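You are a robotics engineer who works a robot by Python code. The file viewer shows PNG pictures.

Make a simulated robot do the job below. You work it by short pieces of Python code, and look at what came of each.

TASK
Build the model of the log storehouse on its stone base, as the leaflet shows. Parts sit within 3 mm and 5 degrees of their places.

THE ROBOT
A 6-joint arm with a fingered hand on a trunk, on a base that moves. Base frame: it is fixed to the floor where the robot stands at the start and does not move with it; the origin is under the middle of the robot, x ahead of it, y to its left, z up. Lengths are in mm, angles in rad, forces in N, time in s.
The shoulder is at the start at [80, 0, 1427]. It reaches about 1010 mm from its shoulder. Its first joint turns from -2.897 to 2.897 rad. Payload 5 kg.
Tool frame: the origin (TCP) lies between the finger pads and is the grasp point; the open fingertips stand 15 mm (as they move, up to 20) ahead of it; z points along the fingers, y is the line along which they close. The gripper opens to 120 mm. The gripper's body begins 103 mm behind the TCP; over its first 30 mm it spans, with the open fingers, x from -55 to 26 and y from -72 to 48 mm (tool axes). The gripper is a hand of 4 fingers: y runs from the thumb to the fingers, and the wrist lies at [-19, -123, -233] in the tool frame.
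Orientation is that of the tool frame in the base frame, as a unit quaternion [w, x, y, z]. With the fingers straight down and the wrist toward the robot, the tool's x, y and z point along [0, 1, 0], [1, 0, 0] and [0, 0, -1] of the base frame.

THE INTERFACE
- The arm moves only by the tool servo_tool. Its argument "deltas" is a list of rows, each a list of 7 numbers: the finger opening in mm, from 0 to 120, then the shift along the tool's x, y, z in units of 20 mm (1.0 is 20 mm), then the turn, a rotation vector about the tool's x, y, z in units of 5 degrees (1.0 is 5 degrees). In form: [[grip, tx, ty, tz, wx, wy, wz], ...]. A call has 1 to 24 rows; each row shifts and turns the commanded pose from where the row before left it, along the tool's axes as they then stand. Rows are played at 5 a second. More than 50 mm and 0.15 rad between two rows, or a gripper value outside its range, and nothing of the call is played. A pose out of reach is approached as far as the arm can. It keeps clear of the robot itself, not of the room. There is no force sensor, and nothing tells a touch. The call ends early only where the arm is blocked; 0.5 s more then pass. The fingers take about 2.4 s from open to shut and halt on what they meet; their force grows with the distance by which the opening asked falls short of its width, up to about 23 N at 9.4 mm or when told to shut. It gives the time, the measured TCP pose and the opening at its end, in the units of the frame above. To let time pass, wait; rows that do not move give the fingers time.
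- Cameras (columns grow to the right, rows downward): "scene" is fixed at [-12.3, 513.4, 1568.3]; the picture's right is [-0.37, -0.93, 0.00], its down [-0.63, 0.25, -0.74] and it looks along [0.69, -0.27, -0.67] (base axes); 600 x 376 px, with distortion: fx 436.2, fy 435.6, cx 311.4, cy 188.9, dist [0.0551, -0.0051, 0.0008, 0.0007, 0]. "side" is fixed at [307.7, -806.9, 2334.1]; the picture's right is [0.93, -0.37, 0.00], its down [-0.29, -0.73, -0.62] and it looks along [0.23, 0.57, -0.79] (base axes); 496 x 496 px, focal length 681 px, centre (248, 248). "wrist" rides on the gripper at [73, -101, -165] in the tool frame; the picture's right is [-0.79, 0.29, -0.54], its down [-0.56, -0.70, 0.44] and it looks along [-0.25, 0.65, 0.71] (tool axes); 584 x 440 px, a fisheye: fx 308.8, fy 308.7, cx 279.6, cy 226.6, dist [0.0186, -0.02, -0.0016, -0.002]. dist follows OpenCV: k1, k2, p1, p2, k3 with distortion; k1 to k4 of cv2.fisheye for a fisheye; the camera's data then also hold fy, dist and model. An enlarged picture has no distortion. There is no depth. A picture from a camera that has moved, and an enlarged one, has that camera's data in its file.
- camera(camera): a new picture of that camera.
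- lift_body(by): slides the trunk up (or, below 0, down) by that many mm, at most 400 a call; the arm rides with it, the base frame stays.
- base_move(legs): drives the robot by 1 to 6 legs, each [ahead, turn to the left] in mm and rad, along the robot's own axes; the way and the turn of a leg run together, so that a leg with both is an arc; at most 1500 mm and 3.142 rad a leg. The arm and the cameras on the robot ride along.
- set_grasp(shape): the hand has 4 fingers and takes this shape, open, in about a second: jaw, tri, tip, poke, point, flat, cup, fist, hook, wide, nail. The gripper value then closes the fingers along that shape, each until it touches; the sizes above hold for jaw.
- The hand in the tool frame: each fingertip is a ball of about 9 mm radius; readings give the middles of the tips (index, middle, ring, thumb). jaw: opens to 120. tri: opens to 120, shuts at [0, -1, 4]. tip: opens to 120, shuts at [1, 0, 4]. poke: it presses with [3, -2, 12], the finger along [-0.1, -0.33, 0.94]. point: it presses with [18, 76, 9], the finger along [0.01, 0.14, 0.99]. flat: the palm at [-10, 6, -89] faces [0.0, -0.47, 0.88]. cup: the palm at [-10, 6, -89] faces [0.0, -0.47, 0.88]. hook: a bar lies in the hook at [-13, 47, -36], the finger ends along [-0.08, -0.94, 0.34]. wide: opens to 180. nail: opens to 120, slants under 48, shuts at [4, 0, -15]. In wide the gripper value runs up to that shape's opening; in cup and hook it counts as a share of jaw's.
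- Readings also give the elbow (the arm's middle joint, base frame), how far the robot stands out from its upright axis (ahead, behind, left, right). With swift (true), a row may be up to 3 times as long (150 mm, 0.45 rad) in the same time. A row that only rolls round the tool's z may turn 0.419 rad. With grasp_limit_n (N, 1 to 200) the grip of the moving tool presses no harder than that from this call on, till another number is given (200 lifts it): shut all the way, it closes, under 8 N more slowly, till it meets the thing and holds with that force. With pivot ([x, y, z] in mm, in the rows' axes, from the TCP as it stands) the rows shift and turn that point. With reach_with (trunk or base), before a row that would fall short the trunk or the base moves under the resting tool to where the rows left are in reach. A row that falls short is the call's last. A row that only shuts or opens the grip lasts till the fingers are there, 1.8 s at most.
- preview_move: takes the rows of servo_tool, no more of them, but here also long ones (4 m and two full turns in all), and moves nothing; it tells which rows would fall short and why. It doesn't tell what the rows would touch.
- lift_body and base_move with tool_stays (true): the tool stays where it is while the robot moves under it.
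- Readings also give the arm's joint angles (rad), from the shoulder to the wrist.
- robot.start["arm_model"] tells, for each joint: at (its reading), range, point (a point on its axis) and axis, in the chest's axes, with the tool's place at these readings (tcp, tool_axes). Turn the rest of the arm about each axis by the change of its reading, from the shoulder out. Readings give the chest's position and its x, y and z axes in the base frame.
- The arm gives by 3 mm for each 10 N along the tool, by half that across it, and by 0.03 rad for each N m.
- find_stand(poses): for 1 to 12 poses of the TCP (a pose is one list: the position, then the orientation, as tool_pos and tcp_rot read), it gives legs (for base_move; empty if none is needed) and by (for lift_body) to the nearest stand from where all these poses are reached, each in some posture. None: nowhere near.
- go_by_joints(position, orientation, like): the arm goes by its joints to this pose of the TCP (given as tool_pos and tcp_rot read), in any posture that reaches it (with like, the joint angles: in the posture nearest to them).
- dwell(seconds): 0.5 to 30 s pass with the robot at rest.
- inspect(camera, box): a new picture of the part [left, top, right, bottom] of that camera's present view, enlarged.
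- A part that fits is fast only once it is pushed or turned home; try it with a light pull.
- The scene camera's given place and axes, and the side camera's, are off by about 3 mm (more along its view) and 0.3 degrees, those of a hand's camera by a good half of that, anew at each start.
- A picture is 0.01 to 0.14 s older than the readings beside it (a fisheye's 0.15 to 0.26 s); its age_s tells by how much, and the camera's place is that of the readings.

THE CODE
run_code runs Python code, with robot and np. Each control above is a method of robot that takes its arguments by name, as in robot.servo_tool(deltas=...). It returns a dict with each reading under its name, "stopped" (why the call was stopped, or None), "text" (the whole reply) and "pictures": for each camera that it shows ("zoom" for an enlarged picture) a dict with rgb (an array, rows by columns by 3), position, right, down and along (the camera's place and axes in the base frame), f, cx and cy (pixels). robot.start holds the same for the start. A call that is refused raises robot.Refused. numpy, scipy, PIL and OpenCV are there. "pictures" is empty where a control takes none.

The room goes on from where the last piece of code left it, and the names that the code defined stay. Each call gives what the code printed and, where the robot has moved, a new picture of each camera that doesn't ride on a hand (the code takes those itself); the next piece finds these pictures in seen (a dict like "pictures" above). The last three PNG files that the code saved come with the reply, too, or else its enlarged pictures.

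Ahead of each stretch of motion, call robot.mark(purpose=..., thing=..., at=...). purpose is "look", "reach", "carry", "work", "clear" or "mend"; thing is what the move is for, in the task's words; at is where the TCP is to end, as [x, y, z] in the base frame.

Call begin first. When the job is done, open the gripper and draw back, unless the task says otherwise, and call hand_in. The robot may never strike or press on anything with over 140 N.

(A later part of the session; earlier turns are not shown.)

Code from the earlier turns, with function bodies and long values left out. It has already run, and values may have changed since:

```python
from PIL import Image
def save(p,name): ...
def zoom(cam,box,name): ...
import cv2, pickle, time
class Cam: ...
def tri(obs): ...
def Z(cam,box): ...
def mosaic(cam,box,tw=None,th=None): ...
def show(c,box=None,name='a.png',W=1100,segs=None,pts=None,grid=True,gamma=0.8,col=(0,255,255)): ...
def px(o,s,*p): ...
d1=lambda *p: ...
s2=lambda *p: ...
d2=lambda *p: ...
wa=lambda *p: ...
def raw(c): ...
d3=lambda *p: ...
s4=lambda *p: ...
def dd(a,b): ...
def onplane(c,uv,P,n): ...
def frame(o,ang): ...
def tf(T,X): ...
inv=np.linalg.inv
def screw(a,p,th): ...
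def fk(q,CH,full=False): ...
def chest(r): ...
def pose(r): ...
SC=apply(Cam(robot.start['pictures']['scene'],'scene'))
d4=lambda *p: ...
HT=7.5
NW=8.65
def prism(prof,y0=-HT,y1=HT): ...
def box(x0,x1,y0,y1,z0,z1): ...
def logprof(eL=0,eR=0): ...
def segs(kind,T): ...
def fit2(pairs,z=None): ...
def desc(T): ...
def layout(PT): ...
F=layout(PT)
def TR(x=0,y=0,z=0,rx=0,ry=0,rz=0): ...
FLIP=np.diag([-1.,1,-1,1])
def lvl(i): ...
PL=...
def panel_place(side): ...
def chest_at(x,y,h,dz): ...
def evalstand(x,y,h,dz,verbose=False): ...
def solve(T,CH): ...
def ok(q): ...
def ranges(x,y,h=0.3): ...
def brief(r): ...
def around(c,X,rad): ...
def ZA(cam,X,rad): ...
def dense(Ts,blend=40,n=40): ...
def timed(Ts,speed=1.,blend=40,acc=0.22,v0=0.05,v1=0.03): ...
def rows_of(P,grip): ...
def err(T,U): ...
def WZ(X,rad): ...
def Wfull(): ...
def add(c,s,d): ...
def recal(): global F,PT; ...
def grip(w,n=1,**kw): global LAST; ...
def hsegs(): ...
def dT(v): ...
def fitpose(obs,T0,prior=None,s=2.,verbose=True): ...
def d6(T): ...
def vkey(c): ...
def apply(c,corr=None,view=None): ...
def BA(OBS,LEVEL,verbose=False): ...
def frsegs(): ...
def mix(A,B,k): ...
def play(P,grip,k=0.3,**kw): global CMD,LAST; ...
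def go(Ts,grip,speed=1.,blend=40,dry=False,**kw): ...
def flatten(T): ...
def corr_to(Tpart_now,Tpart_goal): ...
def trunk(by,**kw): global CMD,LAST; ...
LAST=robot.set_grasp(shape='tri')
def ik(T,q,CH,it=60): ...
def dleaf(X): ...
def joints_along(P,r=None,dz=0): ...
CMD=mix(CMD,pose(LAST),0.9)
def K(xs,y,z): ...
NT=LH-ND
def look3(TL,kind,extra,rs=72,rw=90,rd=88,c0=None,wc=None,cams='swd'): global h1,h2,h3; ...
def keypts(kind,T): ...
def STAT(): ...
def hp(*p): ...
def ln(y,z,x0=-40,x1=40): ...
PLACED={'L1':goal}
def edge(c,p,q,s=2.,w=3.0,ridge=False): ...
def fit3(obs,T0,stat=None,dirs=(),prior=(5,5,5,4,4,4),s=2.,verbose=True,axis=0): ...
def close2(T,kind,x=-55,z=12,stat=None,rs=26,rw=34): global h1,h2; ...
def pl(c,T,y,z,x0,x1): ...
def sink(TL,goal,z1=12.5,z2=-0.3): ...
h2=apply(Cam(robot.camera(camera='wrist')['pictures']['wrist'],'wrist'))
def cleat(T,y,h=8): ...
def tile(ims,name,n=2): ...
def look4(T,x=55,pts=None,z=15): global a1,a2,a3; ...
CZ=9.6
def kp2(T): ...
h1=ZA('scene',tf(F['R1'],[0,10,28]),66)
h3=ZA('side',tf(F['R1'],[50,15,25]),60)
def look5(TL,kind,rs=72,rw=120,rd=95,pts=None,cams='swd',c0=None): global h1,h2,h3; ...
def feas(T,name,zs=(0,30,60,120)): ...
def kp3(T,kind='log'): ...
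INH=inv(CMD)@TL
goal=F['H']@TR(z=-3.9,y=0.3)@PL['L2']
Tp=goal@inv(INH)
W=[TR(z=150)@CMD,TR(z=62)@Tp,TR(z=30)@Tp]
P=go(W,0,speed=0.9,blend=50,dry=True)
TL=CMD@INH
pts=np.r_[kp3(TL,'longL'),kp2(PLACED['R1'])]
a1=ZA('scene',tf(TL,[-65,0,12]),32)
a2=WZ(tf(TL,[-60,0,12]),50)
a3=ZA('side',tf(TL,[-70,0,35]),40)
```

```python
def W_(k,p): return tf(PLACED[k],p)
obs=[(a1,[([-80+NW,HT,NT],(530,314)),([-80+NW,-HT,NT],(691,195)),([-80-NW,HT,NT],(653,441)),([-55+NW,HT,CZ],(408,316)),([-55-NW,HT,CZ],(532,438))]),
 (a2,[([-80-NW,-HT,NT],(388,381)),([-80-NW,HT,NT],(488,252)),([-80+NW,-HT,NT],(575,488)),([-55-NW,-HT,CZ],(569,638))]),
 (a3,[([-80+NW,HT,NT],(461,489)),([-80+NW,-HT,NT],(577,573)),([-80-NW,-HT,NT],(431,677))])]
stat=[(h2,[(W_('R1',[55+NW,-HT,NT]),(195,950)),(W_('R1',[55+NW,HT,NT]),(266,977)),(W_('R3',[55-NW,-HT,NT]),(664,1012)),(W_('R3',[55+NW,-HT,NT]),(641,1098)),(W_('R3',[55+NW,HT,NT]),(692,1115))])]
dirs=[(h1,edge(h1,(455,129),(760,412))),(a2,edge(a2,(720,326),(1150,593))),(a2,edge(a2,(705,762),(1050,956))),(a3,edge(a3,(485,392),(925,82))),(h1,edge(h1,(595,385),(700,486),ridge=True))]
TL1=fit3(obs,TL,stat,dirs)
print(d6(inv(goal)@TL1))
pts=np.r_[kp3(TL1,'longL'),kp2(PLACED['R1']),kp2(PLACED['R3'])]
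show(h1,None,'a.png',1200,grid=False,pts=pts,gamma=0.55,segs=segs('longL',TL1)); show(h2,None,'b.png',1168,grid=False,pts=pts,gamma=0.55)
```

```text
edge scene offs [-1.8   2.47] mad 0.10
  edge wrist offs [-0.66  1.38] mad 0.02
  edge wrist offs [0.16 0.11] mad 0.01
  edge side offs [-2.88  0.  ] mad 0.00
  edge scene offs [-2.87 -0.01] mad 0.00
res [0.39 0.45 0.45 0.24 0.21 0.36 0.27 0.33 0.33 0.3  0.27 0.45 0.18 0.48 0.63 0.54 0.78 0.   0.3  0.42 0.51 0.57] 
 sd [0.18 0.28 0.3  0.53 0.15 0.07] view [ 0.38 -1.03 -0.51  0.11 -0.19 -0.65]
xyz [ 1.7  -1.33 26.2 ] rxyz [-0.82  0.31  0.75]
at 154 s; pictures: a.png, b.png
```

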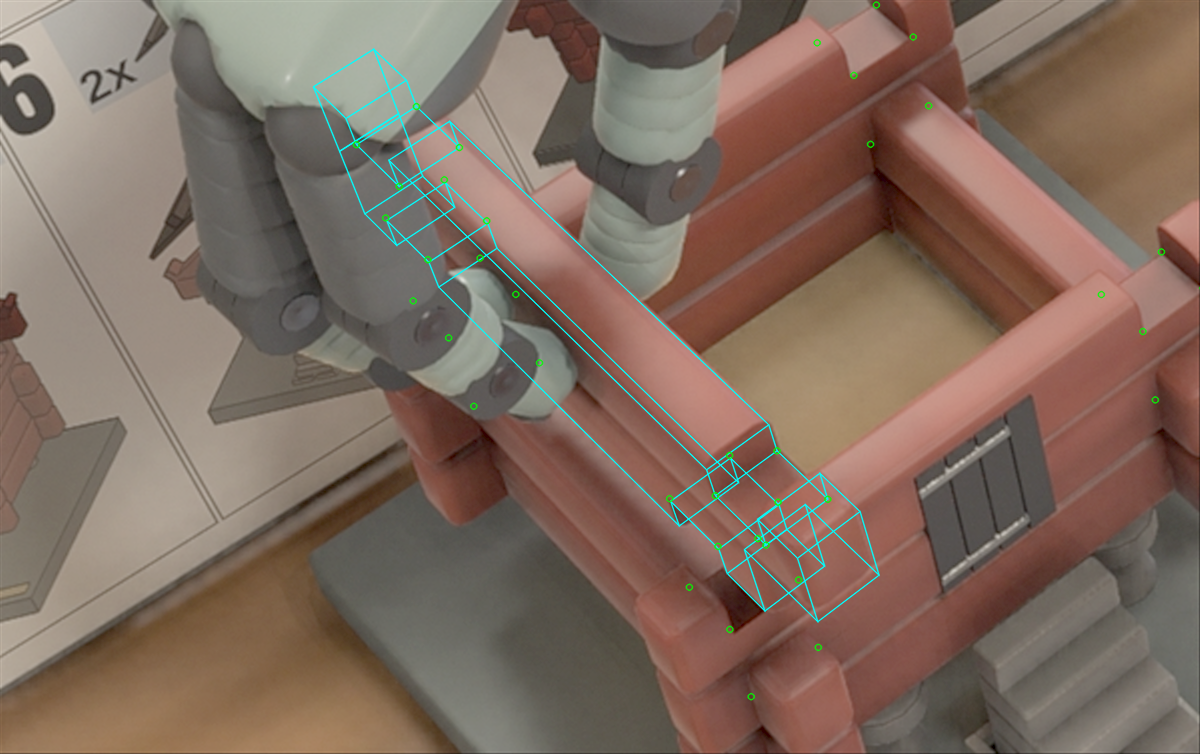

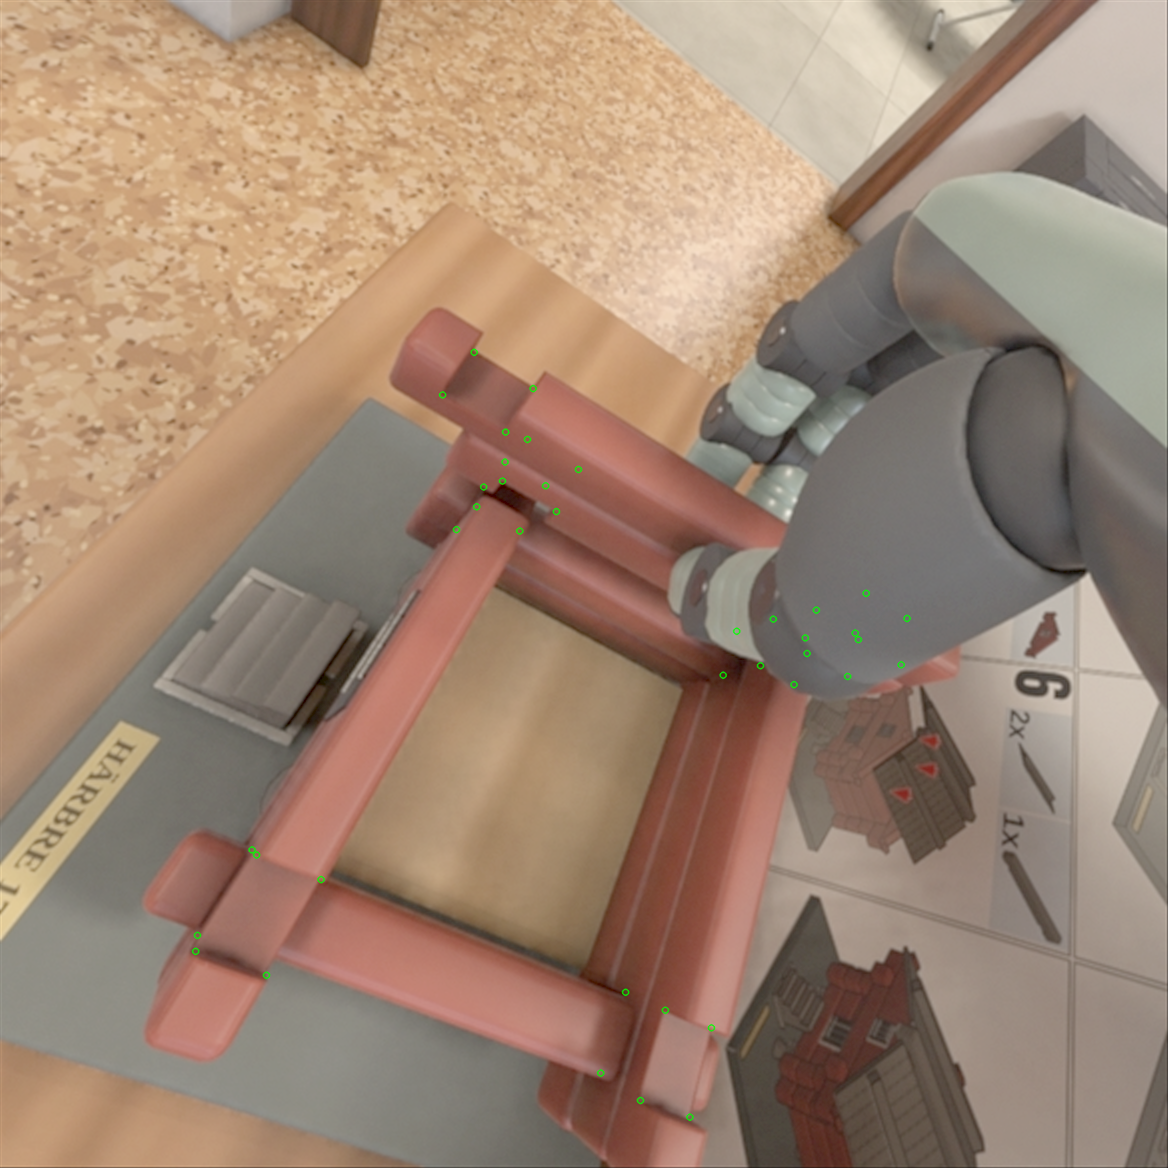

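```python
dirs=[dirs[0],dirs[1],dirs[2],(a3,edge(a3,(480,394),(925,78),w=5)),(a1,edge(a1,(245,88),(600,440),ridge=True,w=6))]
TL1=fit3(obs,TL,stat,dirs)
print(d6(inv(goal)@TL1))
def dl(c,e): 
    return [(e[1]/2),(e[2]/2)]
im=show(a1,None,None,1200,grid=False,gamma=0.55); e=dirs[4][1]; cv2.line(im,tuple(int(v) for v in e[1]),tuple(int(v) for v in e[2]),(0,255,255),1); Image.fromarray(im).save('a.png')
```

```text
edge side offs [-2.8   1.21] mad 0.03
  edge scene offs [ 0.48 -1.39] mad 0.20
res [0.39 0.45 0.45 0.21 0.18 0.36 0.3  0.3  0.33 0.3  0.27 0.45 0.18 0.48 0.63 0.54 0.75 0.12 0.27 0.39 0.45 0.12] 
 sd [0.18 0.28 0.3  0.53 0.14 0.07] view [ 0.4  -1.03 -0.52  0.11 -0.18 -0.66]
xyz [ 1.72 -1.36 26.22] rxyz [-0.82  0.29  0.72]
at 154 s; pictures: a.png
```

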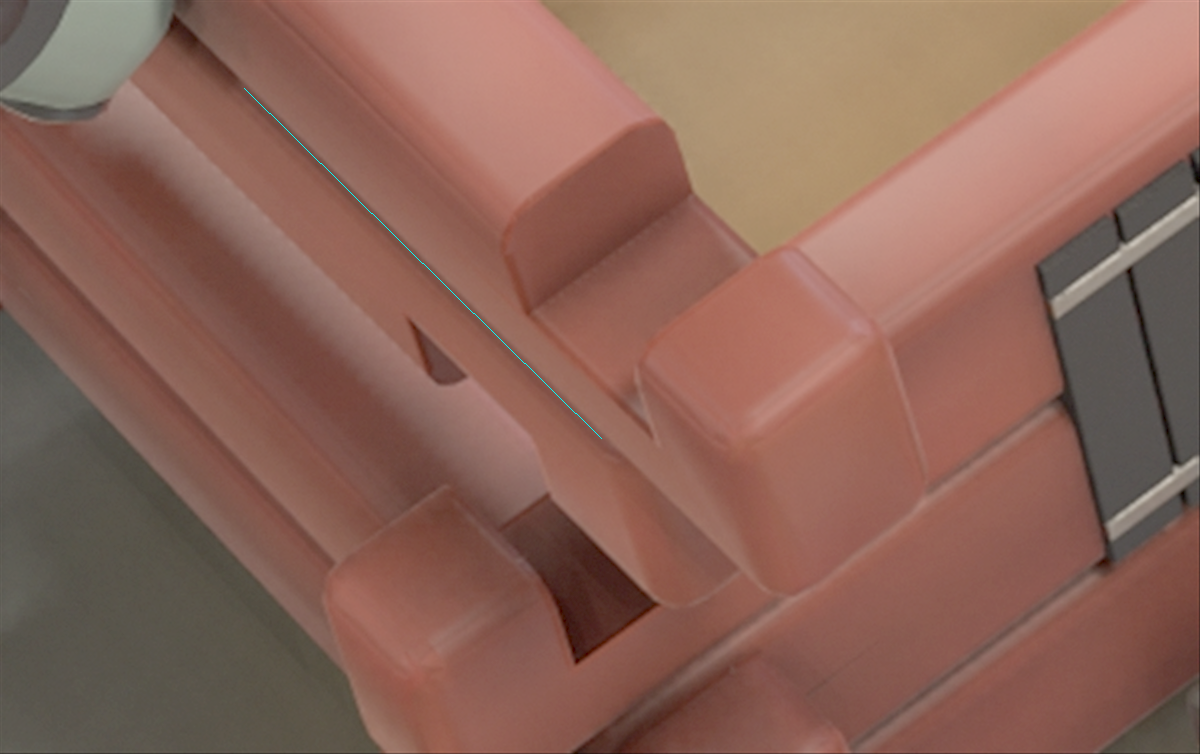

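```python
TL=TL1
P=[CMD]+[corr_to(TL,TR(z=z)@goal) for z in (25.5,24,21,17.5,15,14)]
play(P,0,k=0.0)
TL=TR(z=14)@goal
pts=np.r_[kp3(TL,'longL'),kp2(PLACED['R1'])]
a1=ZA('scene',tf(TL,[-65,0,12]),32); a2=WZ(tf(TL,[-60,0,12]),50); a3=ZA('side',tf(TL,[-70,0,35]),40)
show(a1,None,'a.png',1200,grid=False,pts=pts,gamma=0.55); show(a2,None,'b.png',1168,grid=False,pts=pts,gamma=0.55); show(a3,None,'c.png',992,grid=False,pts=pts,gamma=0.55)
```

```text
t 155.3 stop None pos [574.8, 561.5, 897.9] w 12.2 q [-0.935, 0.489, 0.0, 1.161, 0.569, -1.319, -1.091] trunk [-762.0, 78.0] base [220.5, 3.2, -0.006]
  tips [[11.8, 14.6, 5.5], [-12.3, 15.6, 3.5], [-33.3, -5.5, -77.9], [0.9, -16.5, 3.3]]
  off aim: dp [ 0.01 -0.25 -1.04] drot(deg) [-0.13 -0.24 -0.04]
at 155 s; pictures: scene, side, a.png, b.png, c.png
```

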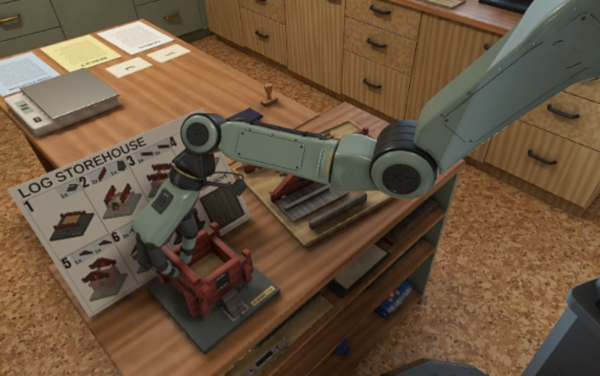

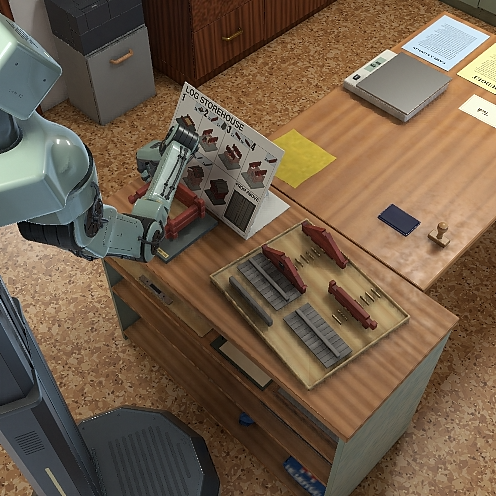

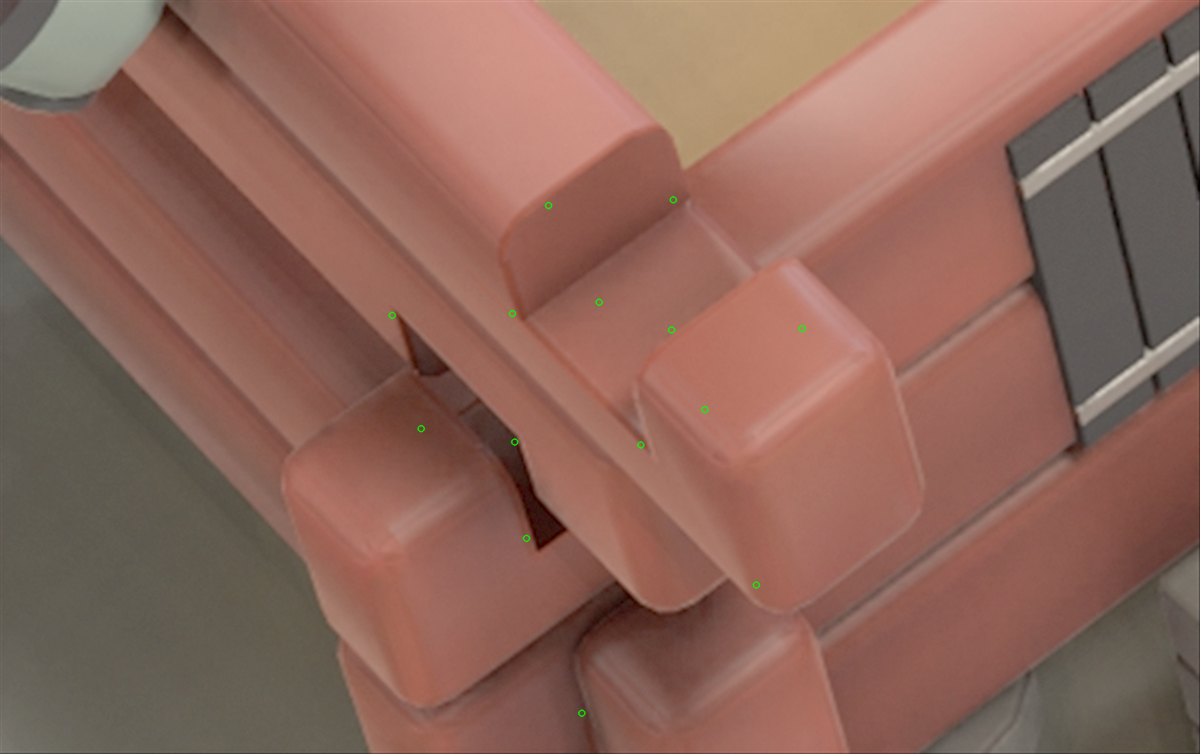

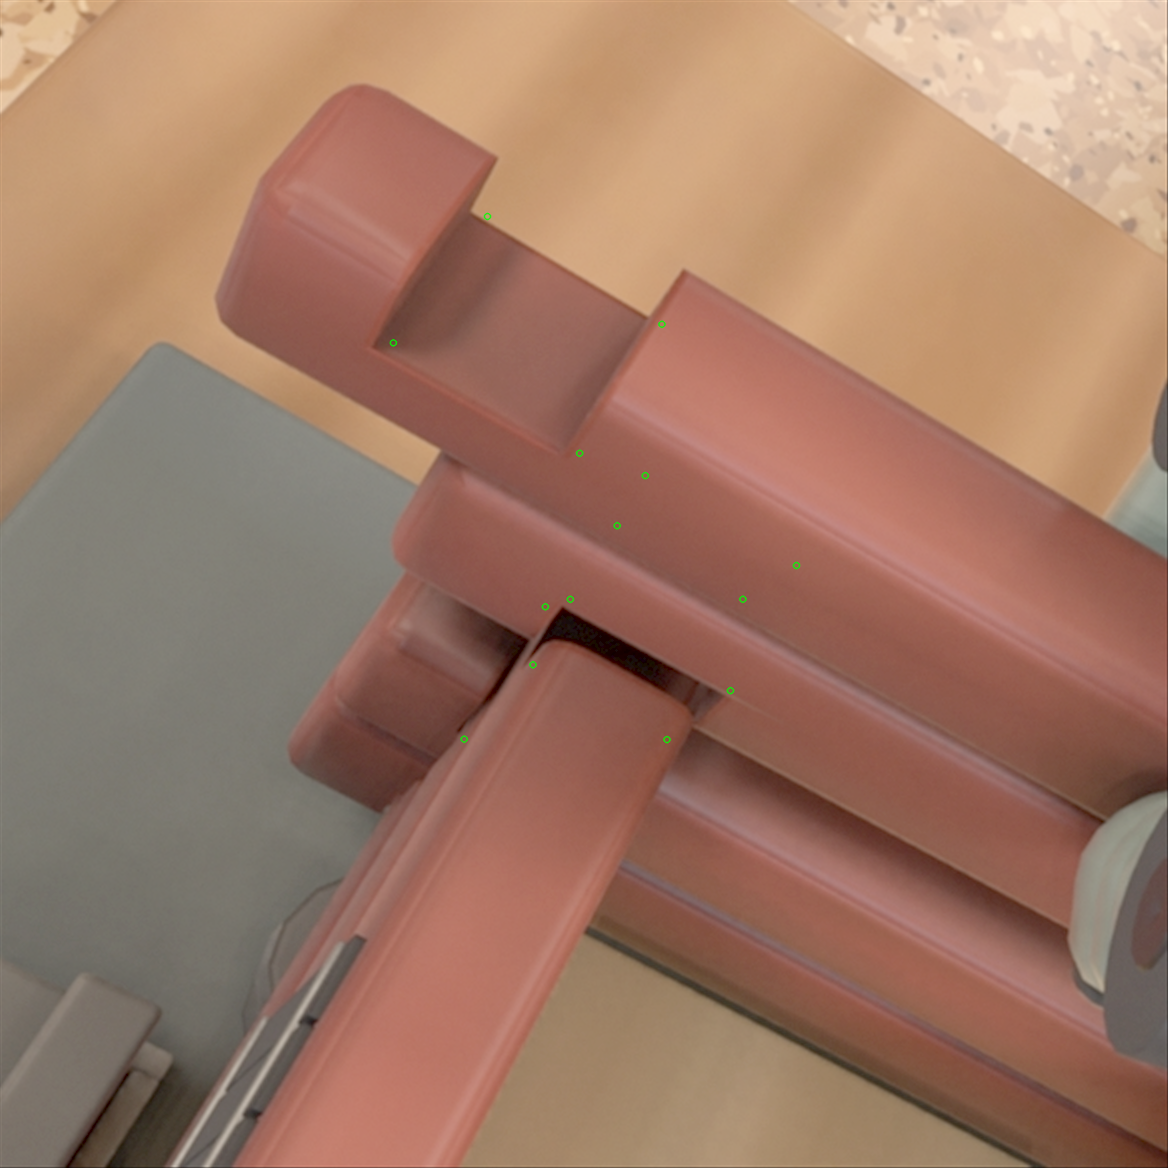

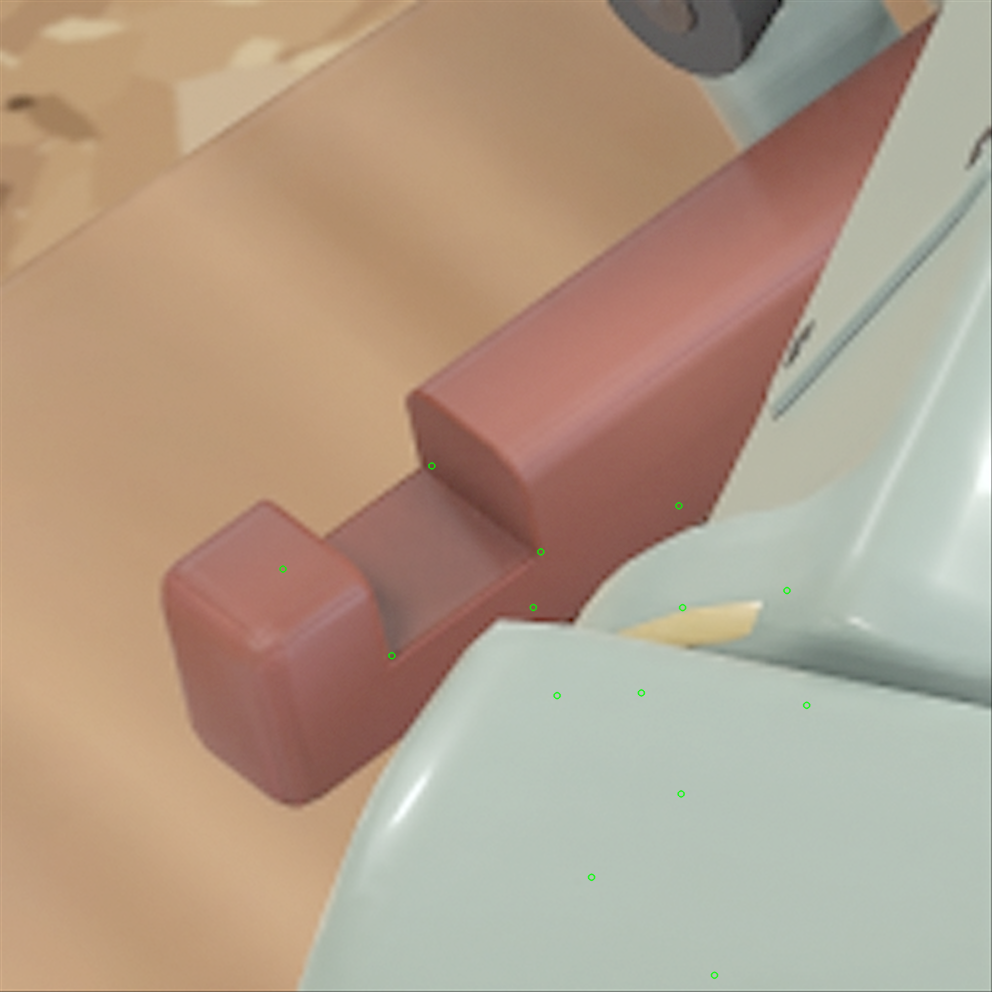

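```python
obs=[(a1,[([-80+NW,HT,NT],(526,318)),([-80+NW,-HT,NT],(686,200)),([-80-NW,HT,NT],(650,452)),([-55+NW,HT,CZ],(398,315)),([-55-NW,HT,CZ],(520,440))]),
 (a3,[([-80+NW,HT,NT],(425,468)),([-80+NW,-HT,NT],(539,552)),([-80-NW,-HT,NT],(392,659))])]
dirs=[(a1,edge(a1,(545,2),(660,122),w=4)),(a2,edge(a2,(710,285),(1150,545),w=4)),(a2,edge(a2,(705,730),(1055,920),w=4)),(a3,edge(a3,(440,375),(915,28),w=5)),(a1,edge(a1,(140,88),(390,345),w=5))]
TL1=fit3(obs,TL,None,dirs[:4])
print(d6(inv(goal)@TL1), 'front notch',tf(inv(goal)@TL1,[-55,0,0]),'rear',tf(inv(goal)@TL1,[55,0,0]))
```

```text
edge scene offs [ 3.   -2.37] mad 0.10
  edge wrist offs [-0.52  1.77] mad 0.01
  edge wrist offs [ 1.5  -0.85] mad 0.01
  edge side offs [-2.28  1.58] mad 0.05
  edge scene offs [-0.47  0.23] mad 0.02
res [0.42 0.48 0.33 0.24 0.15 0.3  0.33 0.33 0.15 0.06 0.06 0.03] 
 sd [0.24 0.38 0.4  0.62 0.27 0.22] view [ 0.    0.   -0.   -0.02  0.04 -0.03]
xyz [-0.23  0.27 15.28] rxyz [-0.64 -0.87  0.74] front notch [-55.22  -0.44  14.45] rear [54.76  0.97 16.11]
at 155 s; pictures: none, as the robot has not moved
```

```python
TLm=mix(TL1,TR(z=15.0)@goal,0.4)
P=[CMD]+[corr_to(TLm,TR(z=z)@goal) for z in (13,11,8,5,2,0,-0.6)]
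play(P,0,k=0.0)
TL=goal
pts=np.r_[kp3(TL,'longL'),kp2(PLACED['R1'])]
a1=ZA('scene',tf(TL,[-65,0,12]),32); a2=WZ(tf(TL,[-20,0,12]),90); a3=ZA('side',tf(TL,[-70,0,35]),40)
show(a1,None,'a.png',1200,grid=False,pts=pts,gamma=0.55); show(a2,None,'b.png',1168,grid=False,pts=pts,gamma=0.55); show(a3,None,'c.png',992,grid=False,pts=pts,gamma=0.55)
```

```text
t 156.9 stop None pos [575.5, 560.7, 882.7] w 12.1 q [-0.932, 0.487, 0.0, 1.117, 0.583, -1.281, -1.112] trunk [-762.0, 78.0] base [220.5, 3.2, -0.006]
  tips [[11.8, 14.6, 5.5], [-12.3, 15.6, 3.5], [-33.3, -5.5, -77.9], [0.9, -16.5, 3.3]]
  off aim: dp [ 0.11 -0.9  -0.53] drot(deg) [-0.07 -0.13 -0.07]
at 157 s; pictures: scene, side, a.png, b.png, c.png
```

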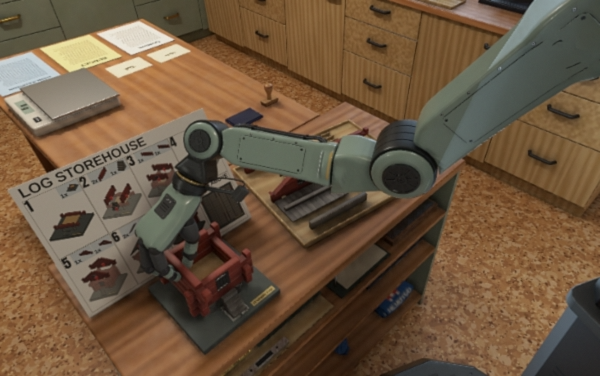

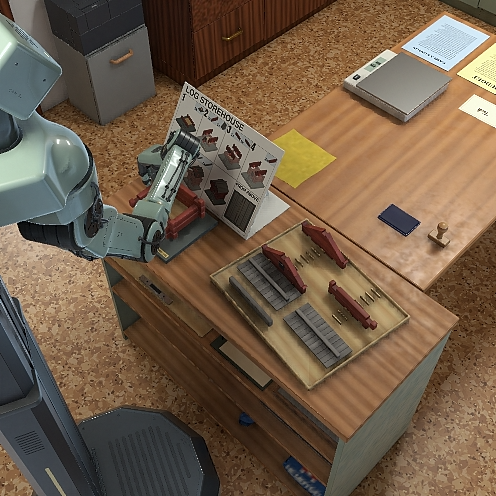

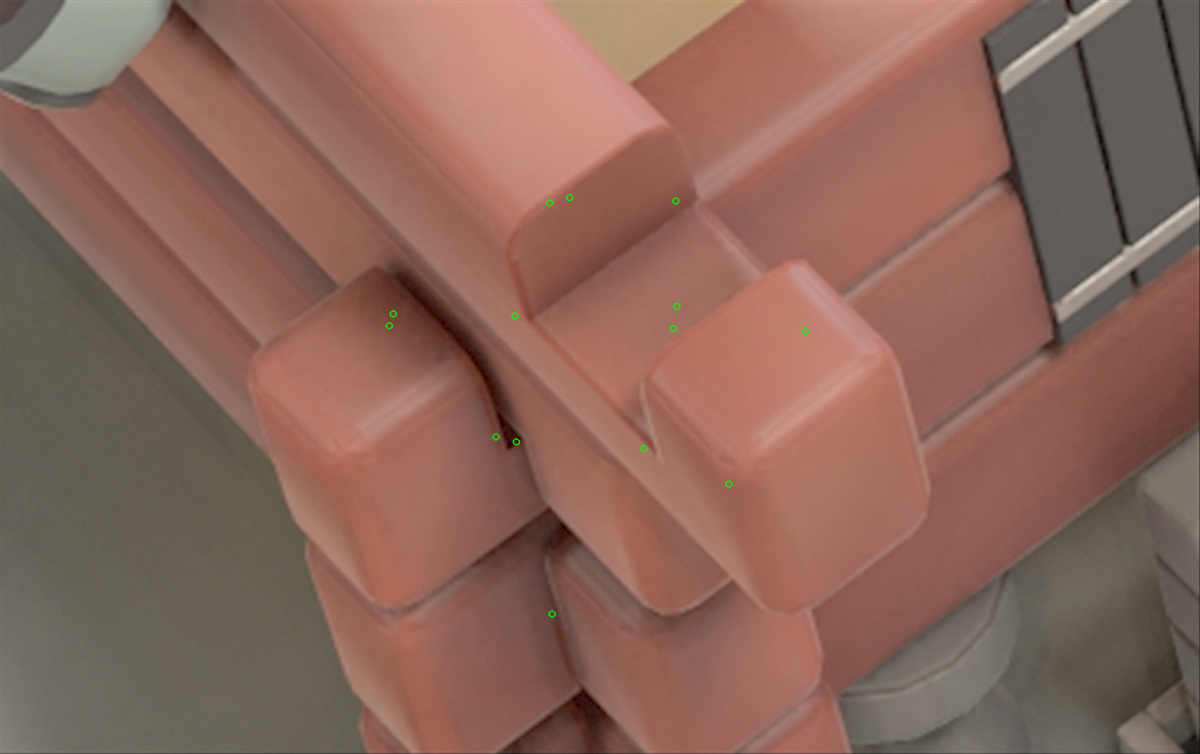

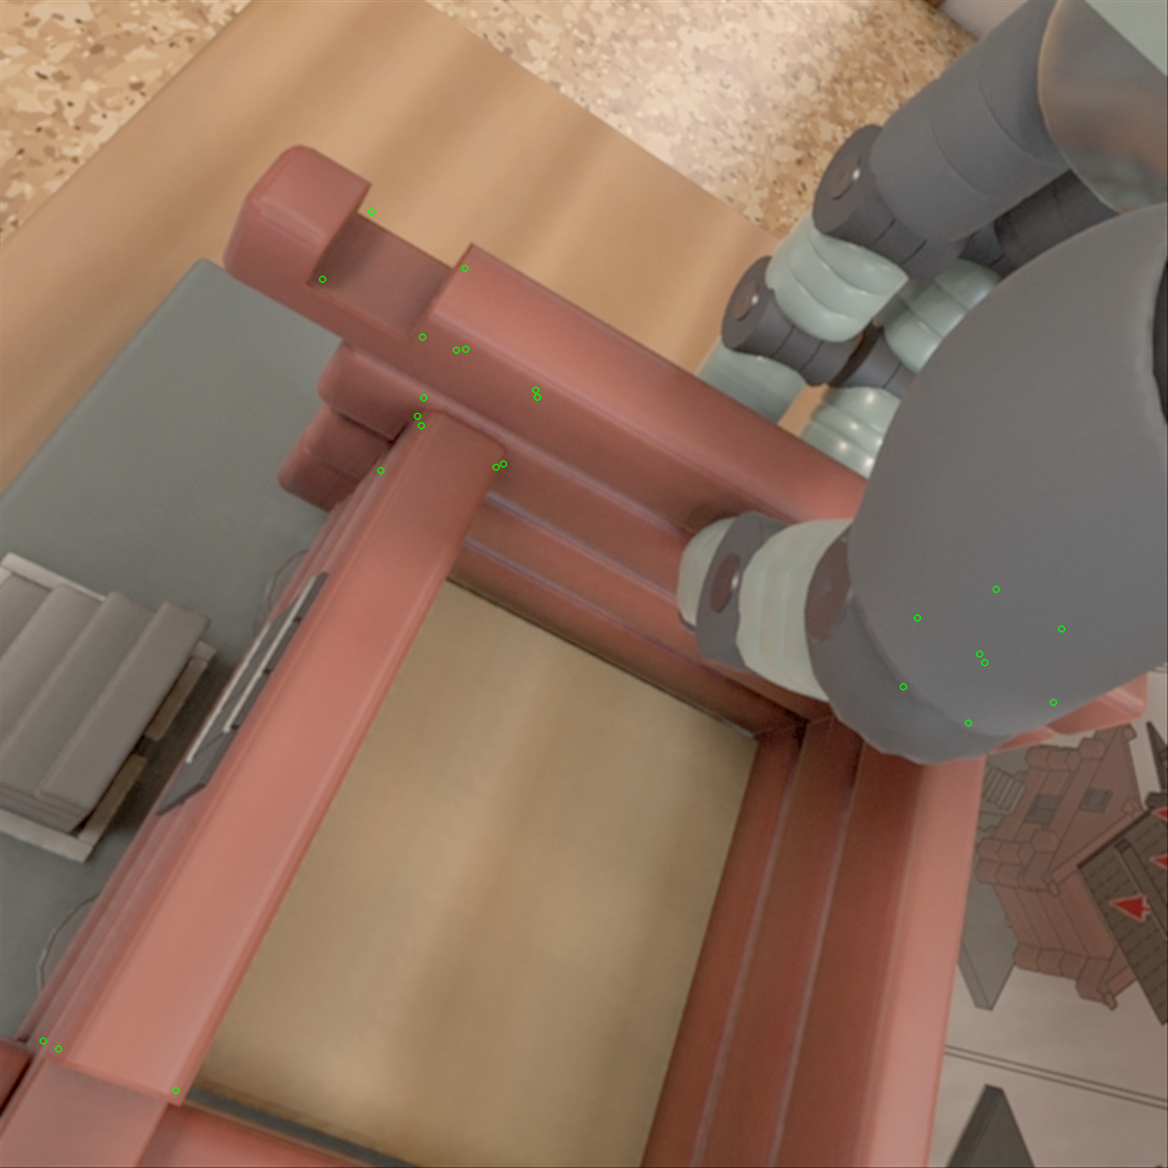

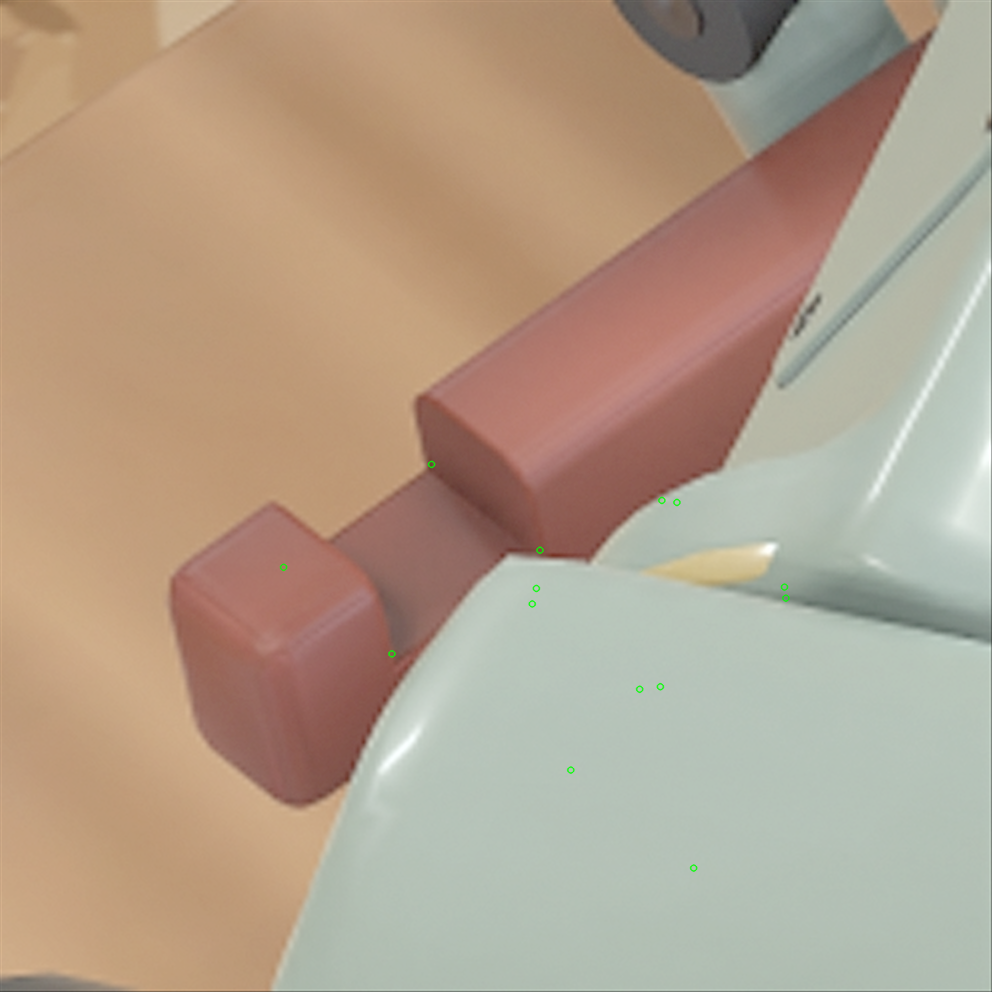

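```python
PLACED['L2']=goal.copy()
CH=chest(LAST)
for ry in (15,20,25,30):
  for rx in (0,-4):
    G=TR(z=36,x=5)@TR(rx=rx)@TR(ry=ry)@FLIP
    s=''
    for T in [F['R2']@G]+[F['H']@TR(z=z-3.9)@PL['R2']@G for z in (0,30,62,90)]:
        q=solve(T,CH); s+=' | none' if q is None else ' | el %.2f p %.2f r %.2f'%(q[3],q[5],q[6])
    print(ry,rx,s)
print([ (j['range']) for j in robot.start['arm_model']['joints']] if 'joints' in robot.start['arm_model'] else robot.start['arm_model'].keys())
```

```text
15 0  | el 0.63 p -0.77 r -0.66 | el 0.99 p -1.83 r 2.38 | el 1.09 p -1.90 r 2.32 | el 1.19 p -1.98 r 2.26 | el 1.26 p -2.04 r 2.21
15 -4  | el 0.54 p -0.79 r -0.61 | el 1.08 p -1.82 r 2.37 | el 1.17 p -1.89 r 2.31 | el 1.26 p -1.97 r 2.26 | el 1.33 p -2.03 r 2.21
20 0  | el 0.46 p -0.77 r -0.78 | el 1.03 p -1.80 r 2.44 | el 1.14 p -1.87 r 2.38 | el 1.23 p -1.94 r 2.31 | el 1.30 p -2.00 r 2.26
20 -4  | el 0.27 p -0.74 r -0.78 | el 1.12 p -1.79 r 2.43 | el 1.21 p -1.86 r 2.37 | el 1.30 p -1.93 r 2.31 | el 1.37 p -1.99 r 2.26
25 0  | none | el 1.06 p -1.77 r 2.50 | el 1.17 p -1.84 r 2.44 | el 1.26 p -1.91 r 2.37 | el 1.34 p -1.96 r 2.31
25 -4  | none | el 1.15 p -1.75 r 2.49 | el 1.24 p -1.82 r 2.43 | el 1.33 p -1.89 r 2.37 | el 1.40 p -1.95 r 2.32
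30 0  | none | el 1.08 p -1.73 r 2.57 | el 1.19 p -1.80 r 2.50 | el 1.28 p -1.87 r 2.43 | el 1.36 p -1.92 r 2.37
30 -4  | none | el 1.16 p -1.72 r 2.56 | el 1.26 p -1.78 r 2.50 | el 1.35 p -1.85 r 2.43 | el 1.42 p -1.91 r 2.38
dict_keys(['at', 'range', 'point', 'axis', 'slides', 'tcp', 'tool_axes'])
at 157 s; pictures: none, as the robot has not moved
```

```python
HELD=None
robot.mark(purpose='clear',thing='left long log',at=[float(v) for v in (TR(z=50)@CMD)[:3,3]])
grip(25)
G=TR(z=36,x=5,y=0.3)@TR(rx=1.5)@TR(ry=17)@FLIP
Tg=F['R2']@G
robot.mark(purpose='reach',thing='right long log',at=[float(v) for v in Tg[:3,3]])
W=[TR(z=55)@CMD,TR(z=105)@Tg,TR(z=35)@Tg]
P=go(W,0,speed=1.0,blend=30,dry=True)
for T in P: print(T[:3,3].round(0),end=' ')
play(P,lambda i,n:25,k=0.1)
look5(F['R2'],'longR',rs=75,rd=110,rw=110,pts=kp3(F['R2'],'longR'),c0=tf(F['R2'],[10,0,40]))
```

```text
t 158.4 stop None pos [575.3, 560.6, 882.9] w 25.3 q [-0.932, 0.487, 0.0, 1.119, 0.583, -1.283, -1.11] trunk [-762.0, 78.0] base [220.5, 3.2, -0.006]
  tips [[10.9, 21.4, 4.5], [-11.4, 21.0, 3.9], [-32.6, -7.9, -66.3], [0.2, -22.8, 4.1]]
rows 22 unreached 0 elbow 0.83..1.54 pitch -1.42..-0.89 roll -1.13..-0.46 leaflet 90
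[575. 562. 883.] [575. 562. 891.] [575. 562. 908.] [581. 553. 932.] [603. 523. 935.] [629. 486. 933.] [655. 449. 930.] [682. 412. 927.] [708. 374. 924.] [735. 337. 921.] [761. 300. 918.] [788. 262. 916.] [814. 225. 913.] [841. 188. 910.] [867. 151. 907.] [893. 114. 904.] [917.  80. 902.] [937.  52. 899.] [949.  35. 882.] [951.  33. 860.] [951.  33. 843.] [951.  33. 833.] [951.  33. 828.] t 163.2 stop None pos [951.4, 32.2, 830.3] w 25.7 q [0.145, 0.485, 0.0, 0.911, 0.614, -0.922, -0.571] trunk [-762.0, 78.0] base [220.5, 3.2, -0.006]
  tips [[10.9, 21.4, 4.5], [-11.4, 21.0, 3.9], [-32.0, -9.1, -65.7], [0.2, -22.8, 4.1]]
  off aim: dp [ 0.9  -1.    2.04] drot(deg) [-0.02 -0.26 -0.03]
at 163 s; pictures: scene, side, a.png, b.png, c.png
```

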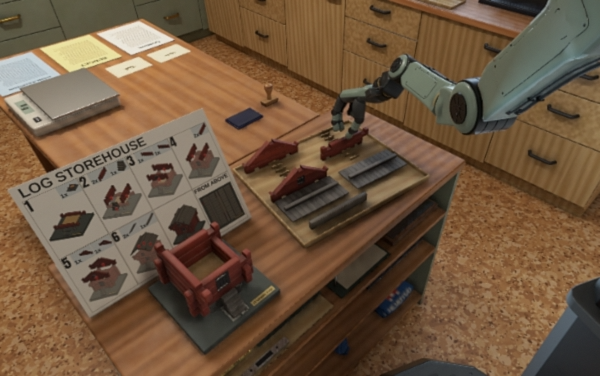

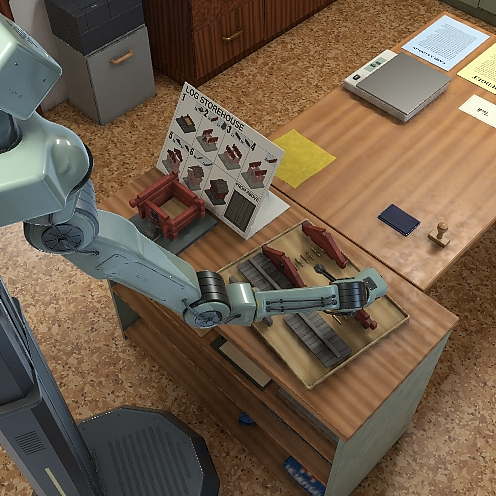

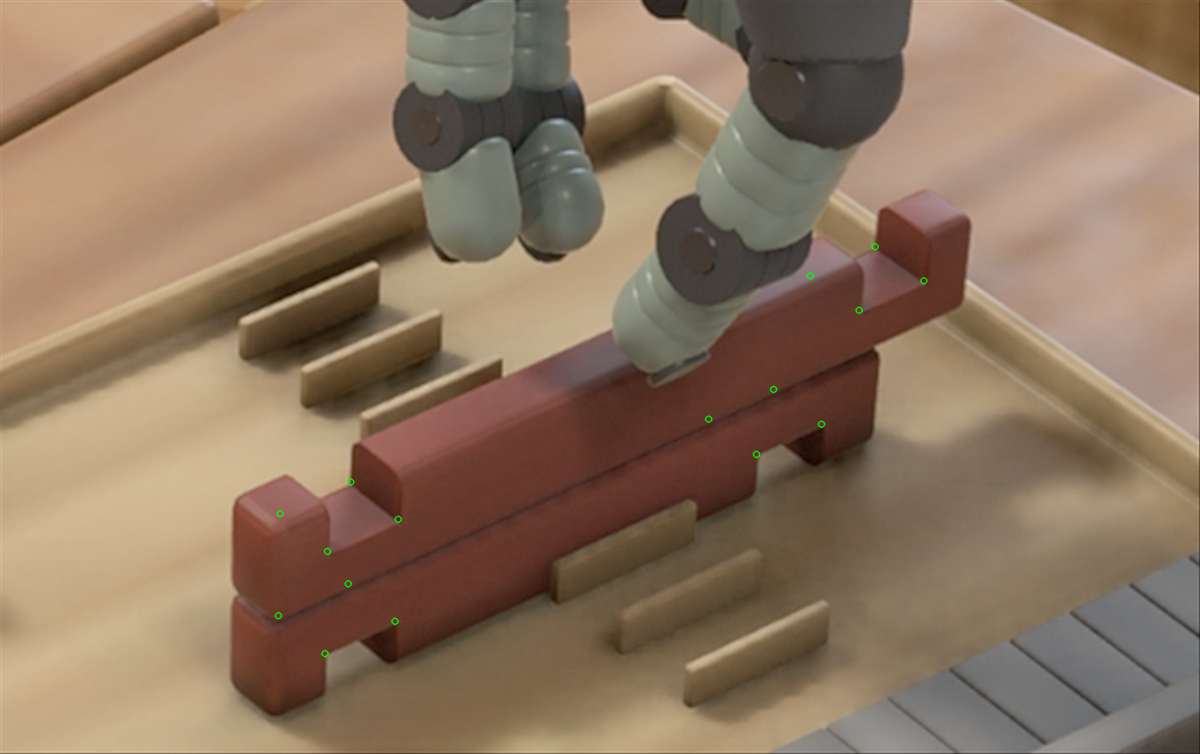

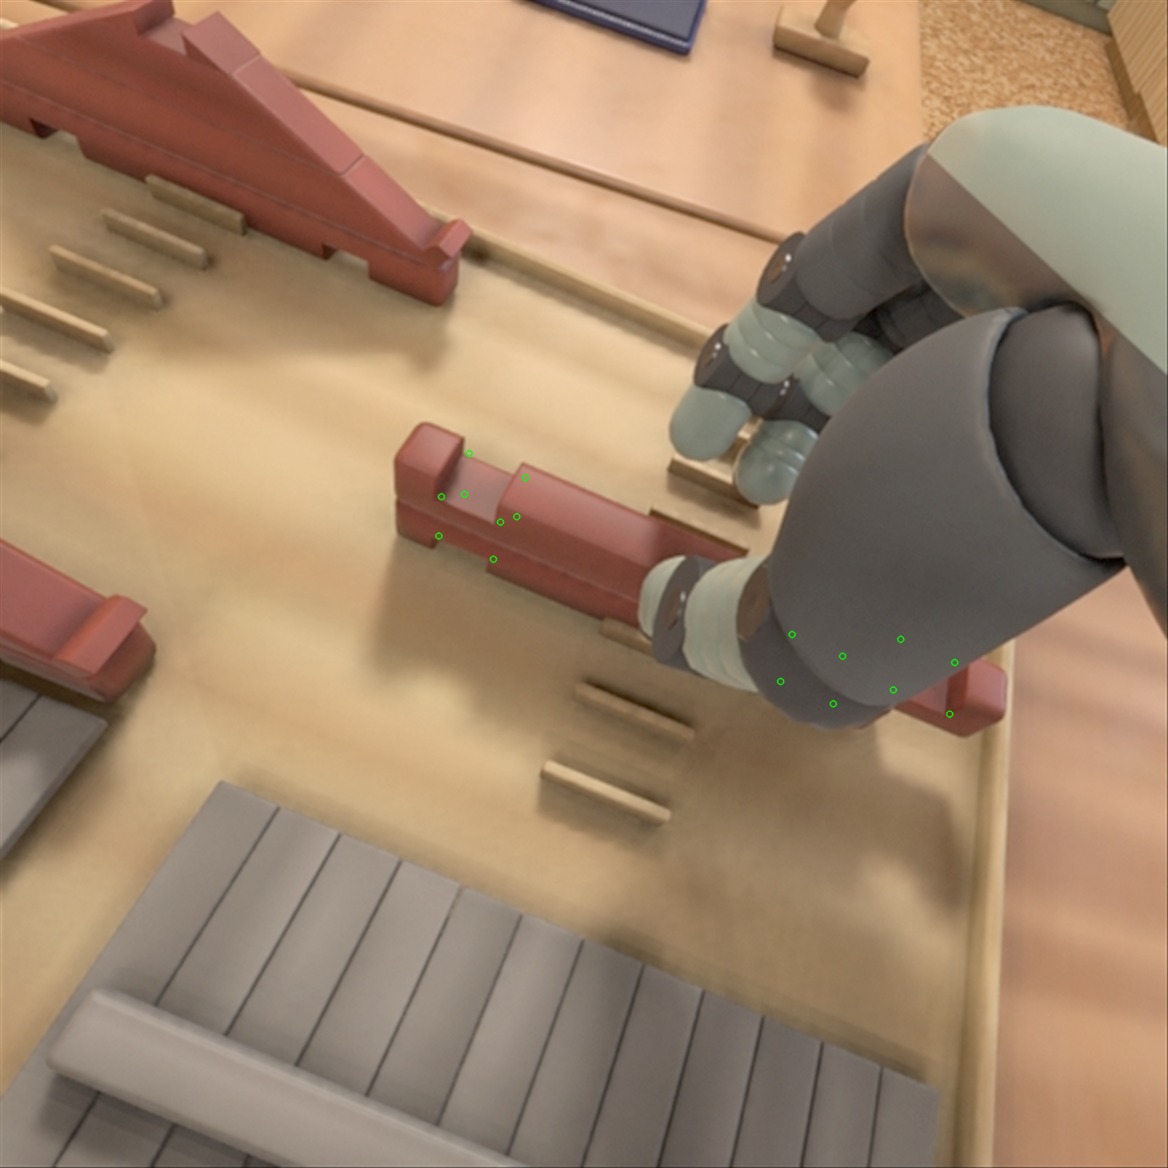

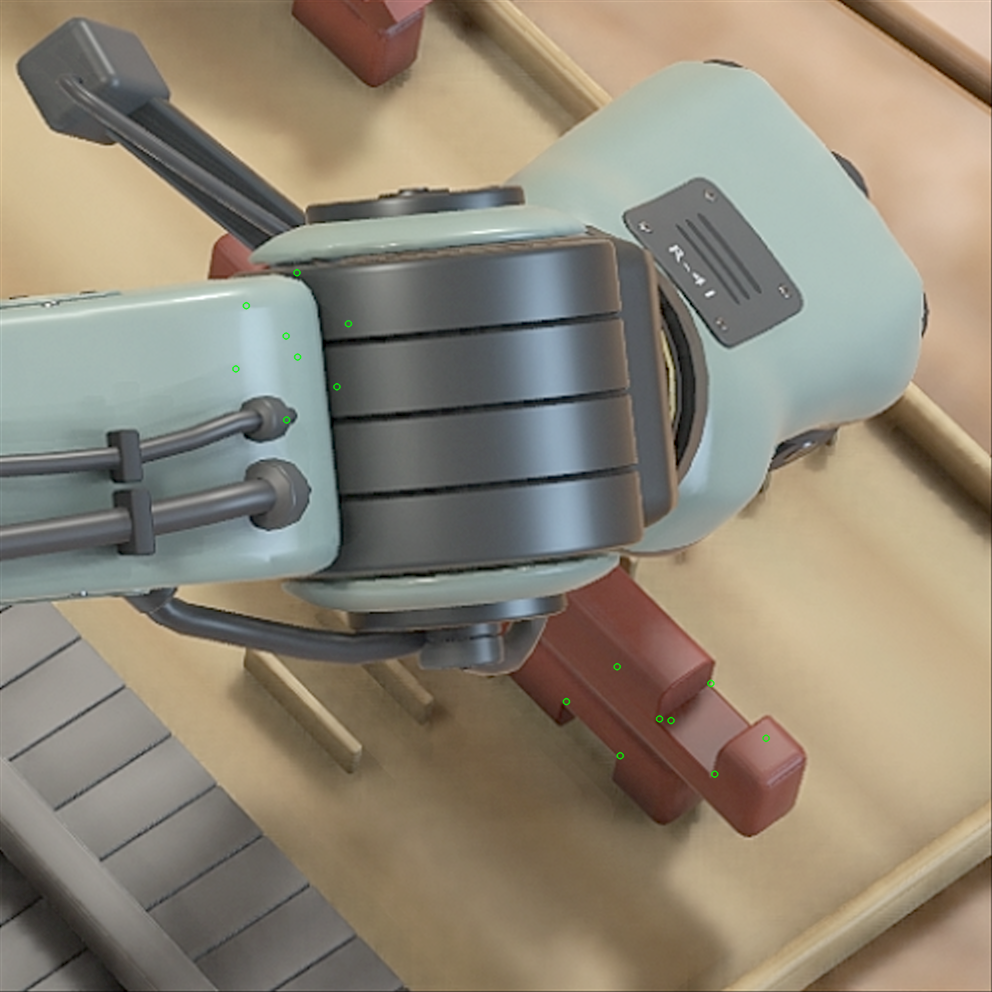

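```python
pts=np.r_[kp3(PLACED['R1'])[4:8],kp3(PLACED['R3'])[4:8],kp3(PLACED['L2'],'longL')[:8]]
b=around(apply(SC),hp(0,-5,60),105); s1=apply(mosaic('scene',[b[0]-8,b[1]+5,b[2]+8,b[3]-5]))
s3=ZA('side',hp(0,-5,60),110)
show(s1,None,'a.png',2*max(s1.rgb.shape[:2]),grid=False,pts=pts,gamma=0.6); show(s3,None,'b.png',992,grid=False,pts=pts,gamma=0.6)
go([Tg],25,speed=0.2,k=0.1)
print(d6(inv(F['R2'])@pose(LAST)))
grip(0,grasp_limit_n=8)
h1=ZA('scene',tf(F['R2'],[10,0,30]),72); show(h1,None,'c.png',1200,grid=False,pts=kp3(F['R2'],'longR'),gamma=0.6)
```

```text
rows 5 unreached 0 elbow 0.60..0.84 pitch -0.90..-0.76 roll -0.73..-0.59 leaflet 357
t 164.5 stop None pos [950.2, 32.5, 794.6] w 25.7 q [0.143, 0.536, 0.0, 0.71, 0.693, -0.801, -0.688] trunk [-762.0, 78.0] base [220.5, 3.2, -0.006]
  tips [[10.9, 21.4, 4.5], [-11.4, 21.0, 3.9], [-32.0, -9.1, -65.7], [0.2, -22.8, 4.1]]
  off aim: dp [-0.3  -0.7   1.34] drot(deg) [-0.02 -0.26 -0.03]
xyz [ 5.6  -0.17 37.34] rxyz [ 178.17  -16.91 -179.5 ]
t 165.6 stop None pos [949.3, 32.3, 795.0] w 13.0 q [0.143, 0.539, 0.0, 0.705, 0.695, -0.798, -0.691] trunk [-762.0, 78.0] base [220.5, 3.2, -0.006]
  tips [[11.1, 16.7, 3.9], [-11.1, 15.5, 4.8], [-33.1, -8.0, -67.0], [-0.1, -16.4, 3.7]]
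at 166 s; pictures: scene, side, a.png, b.png, c.png
```

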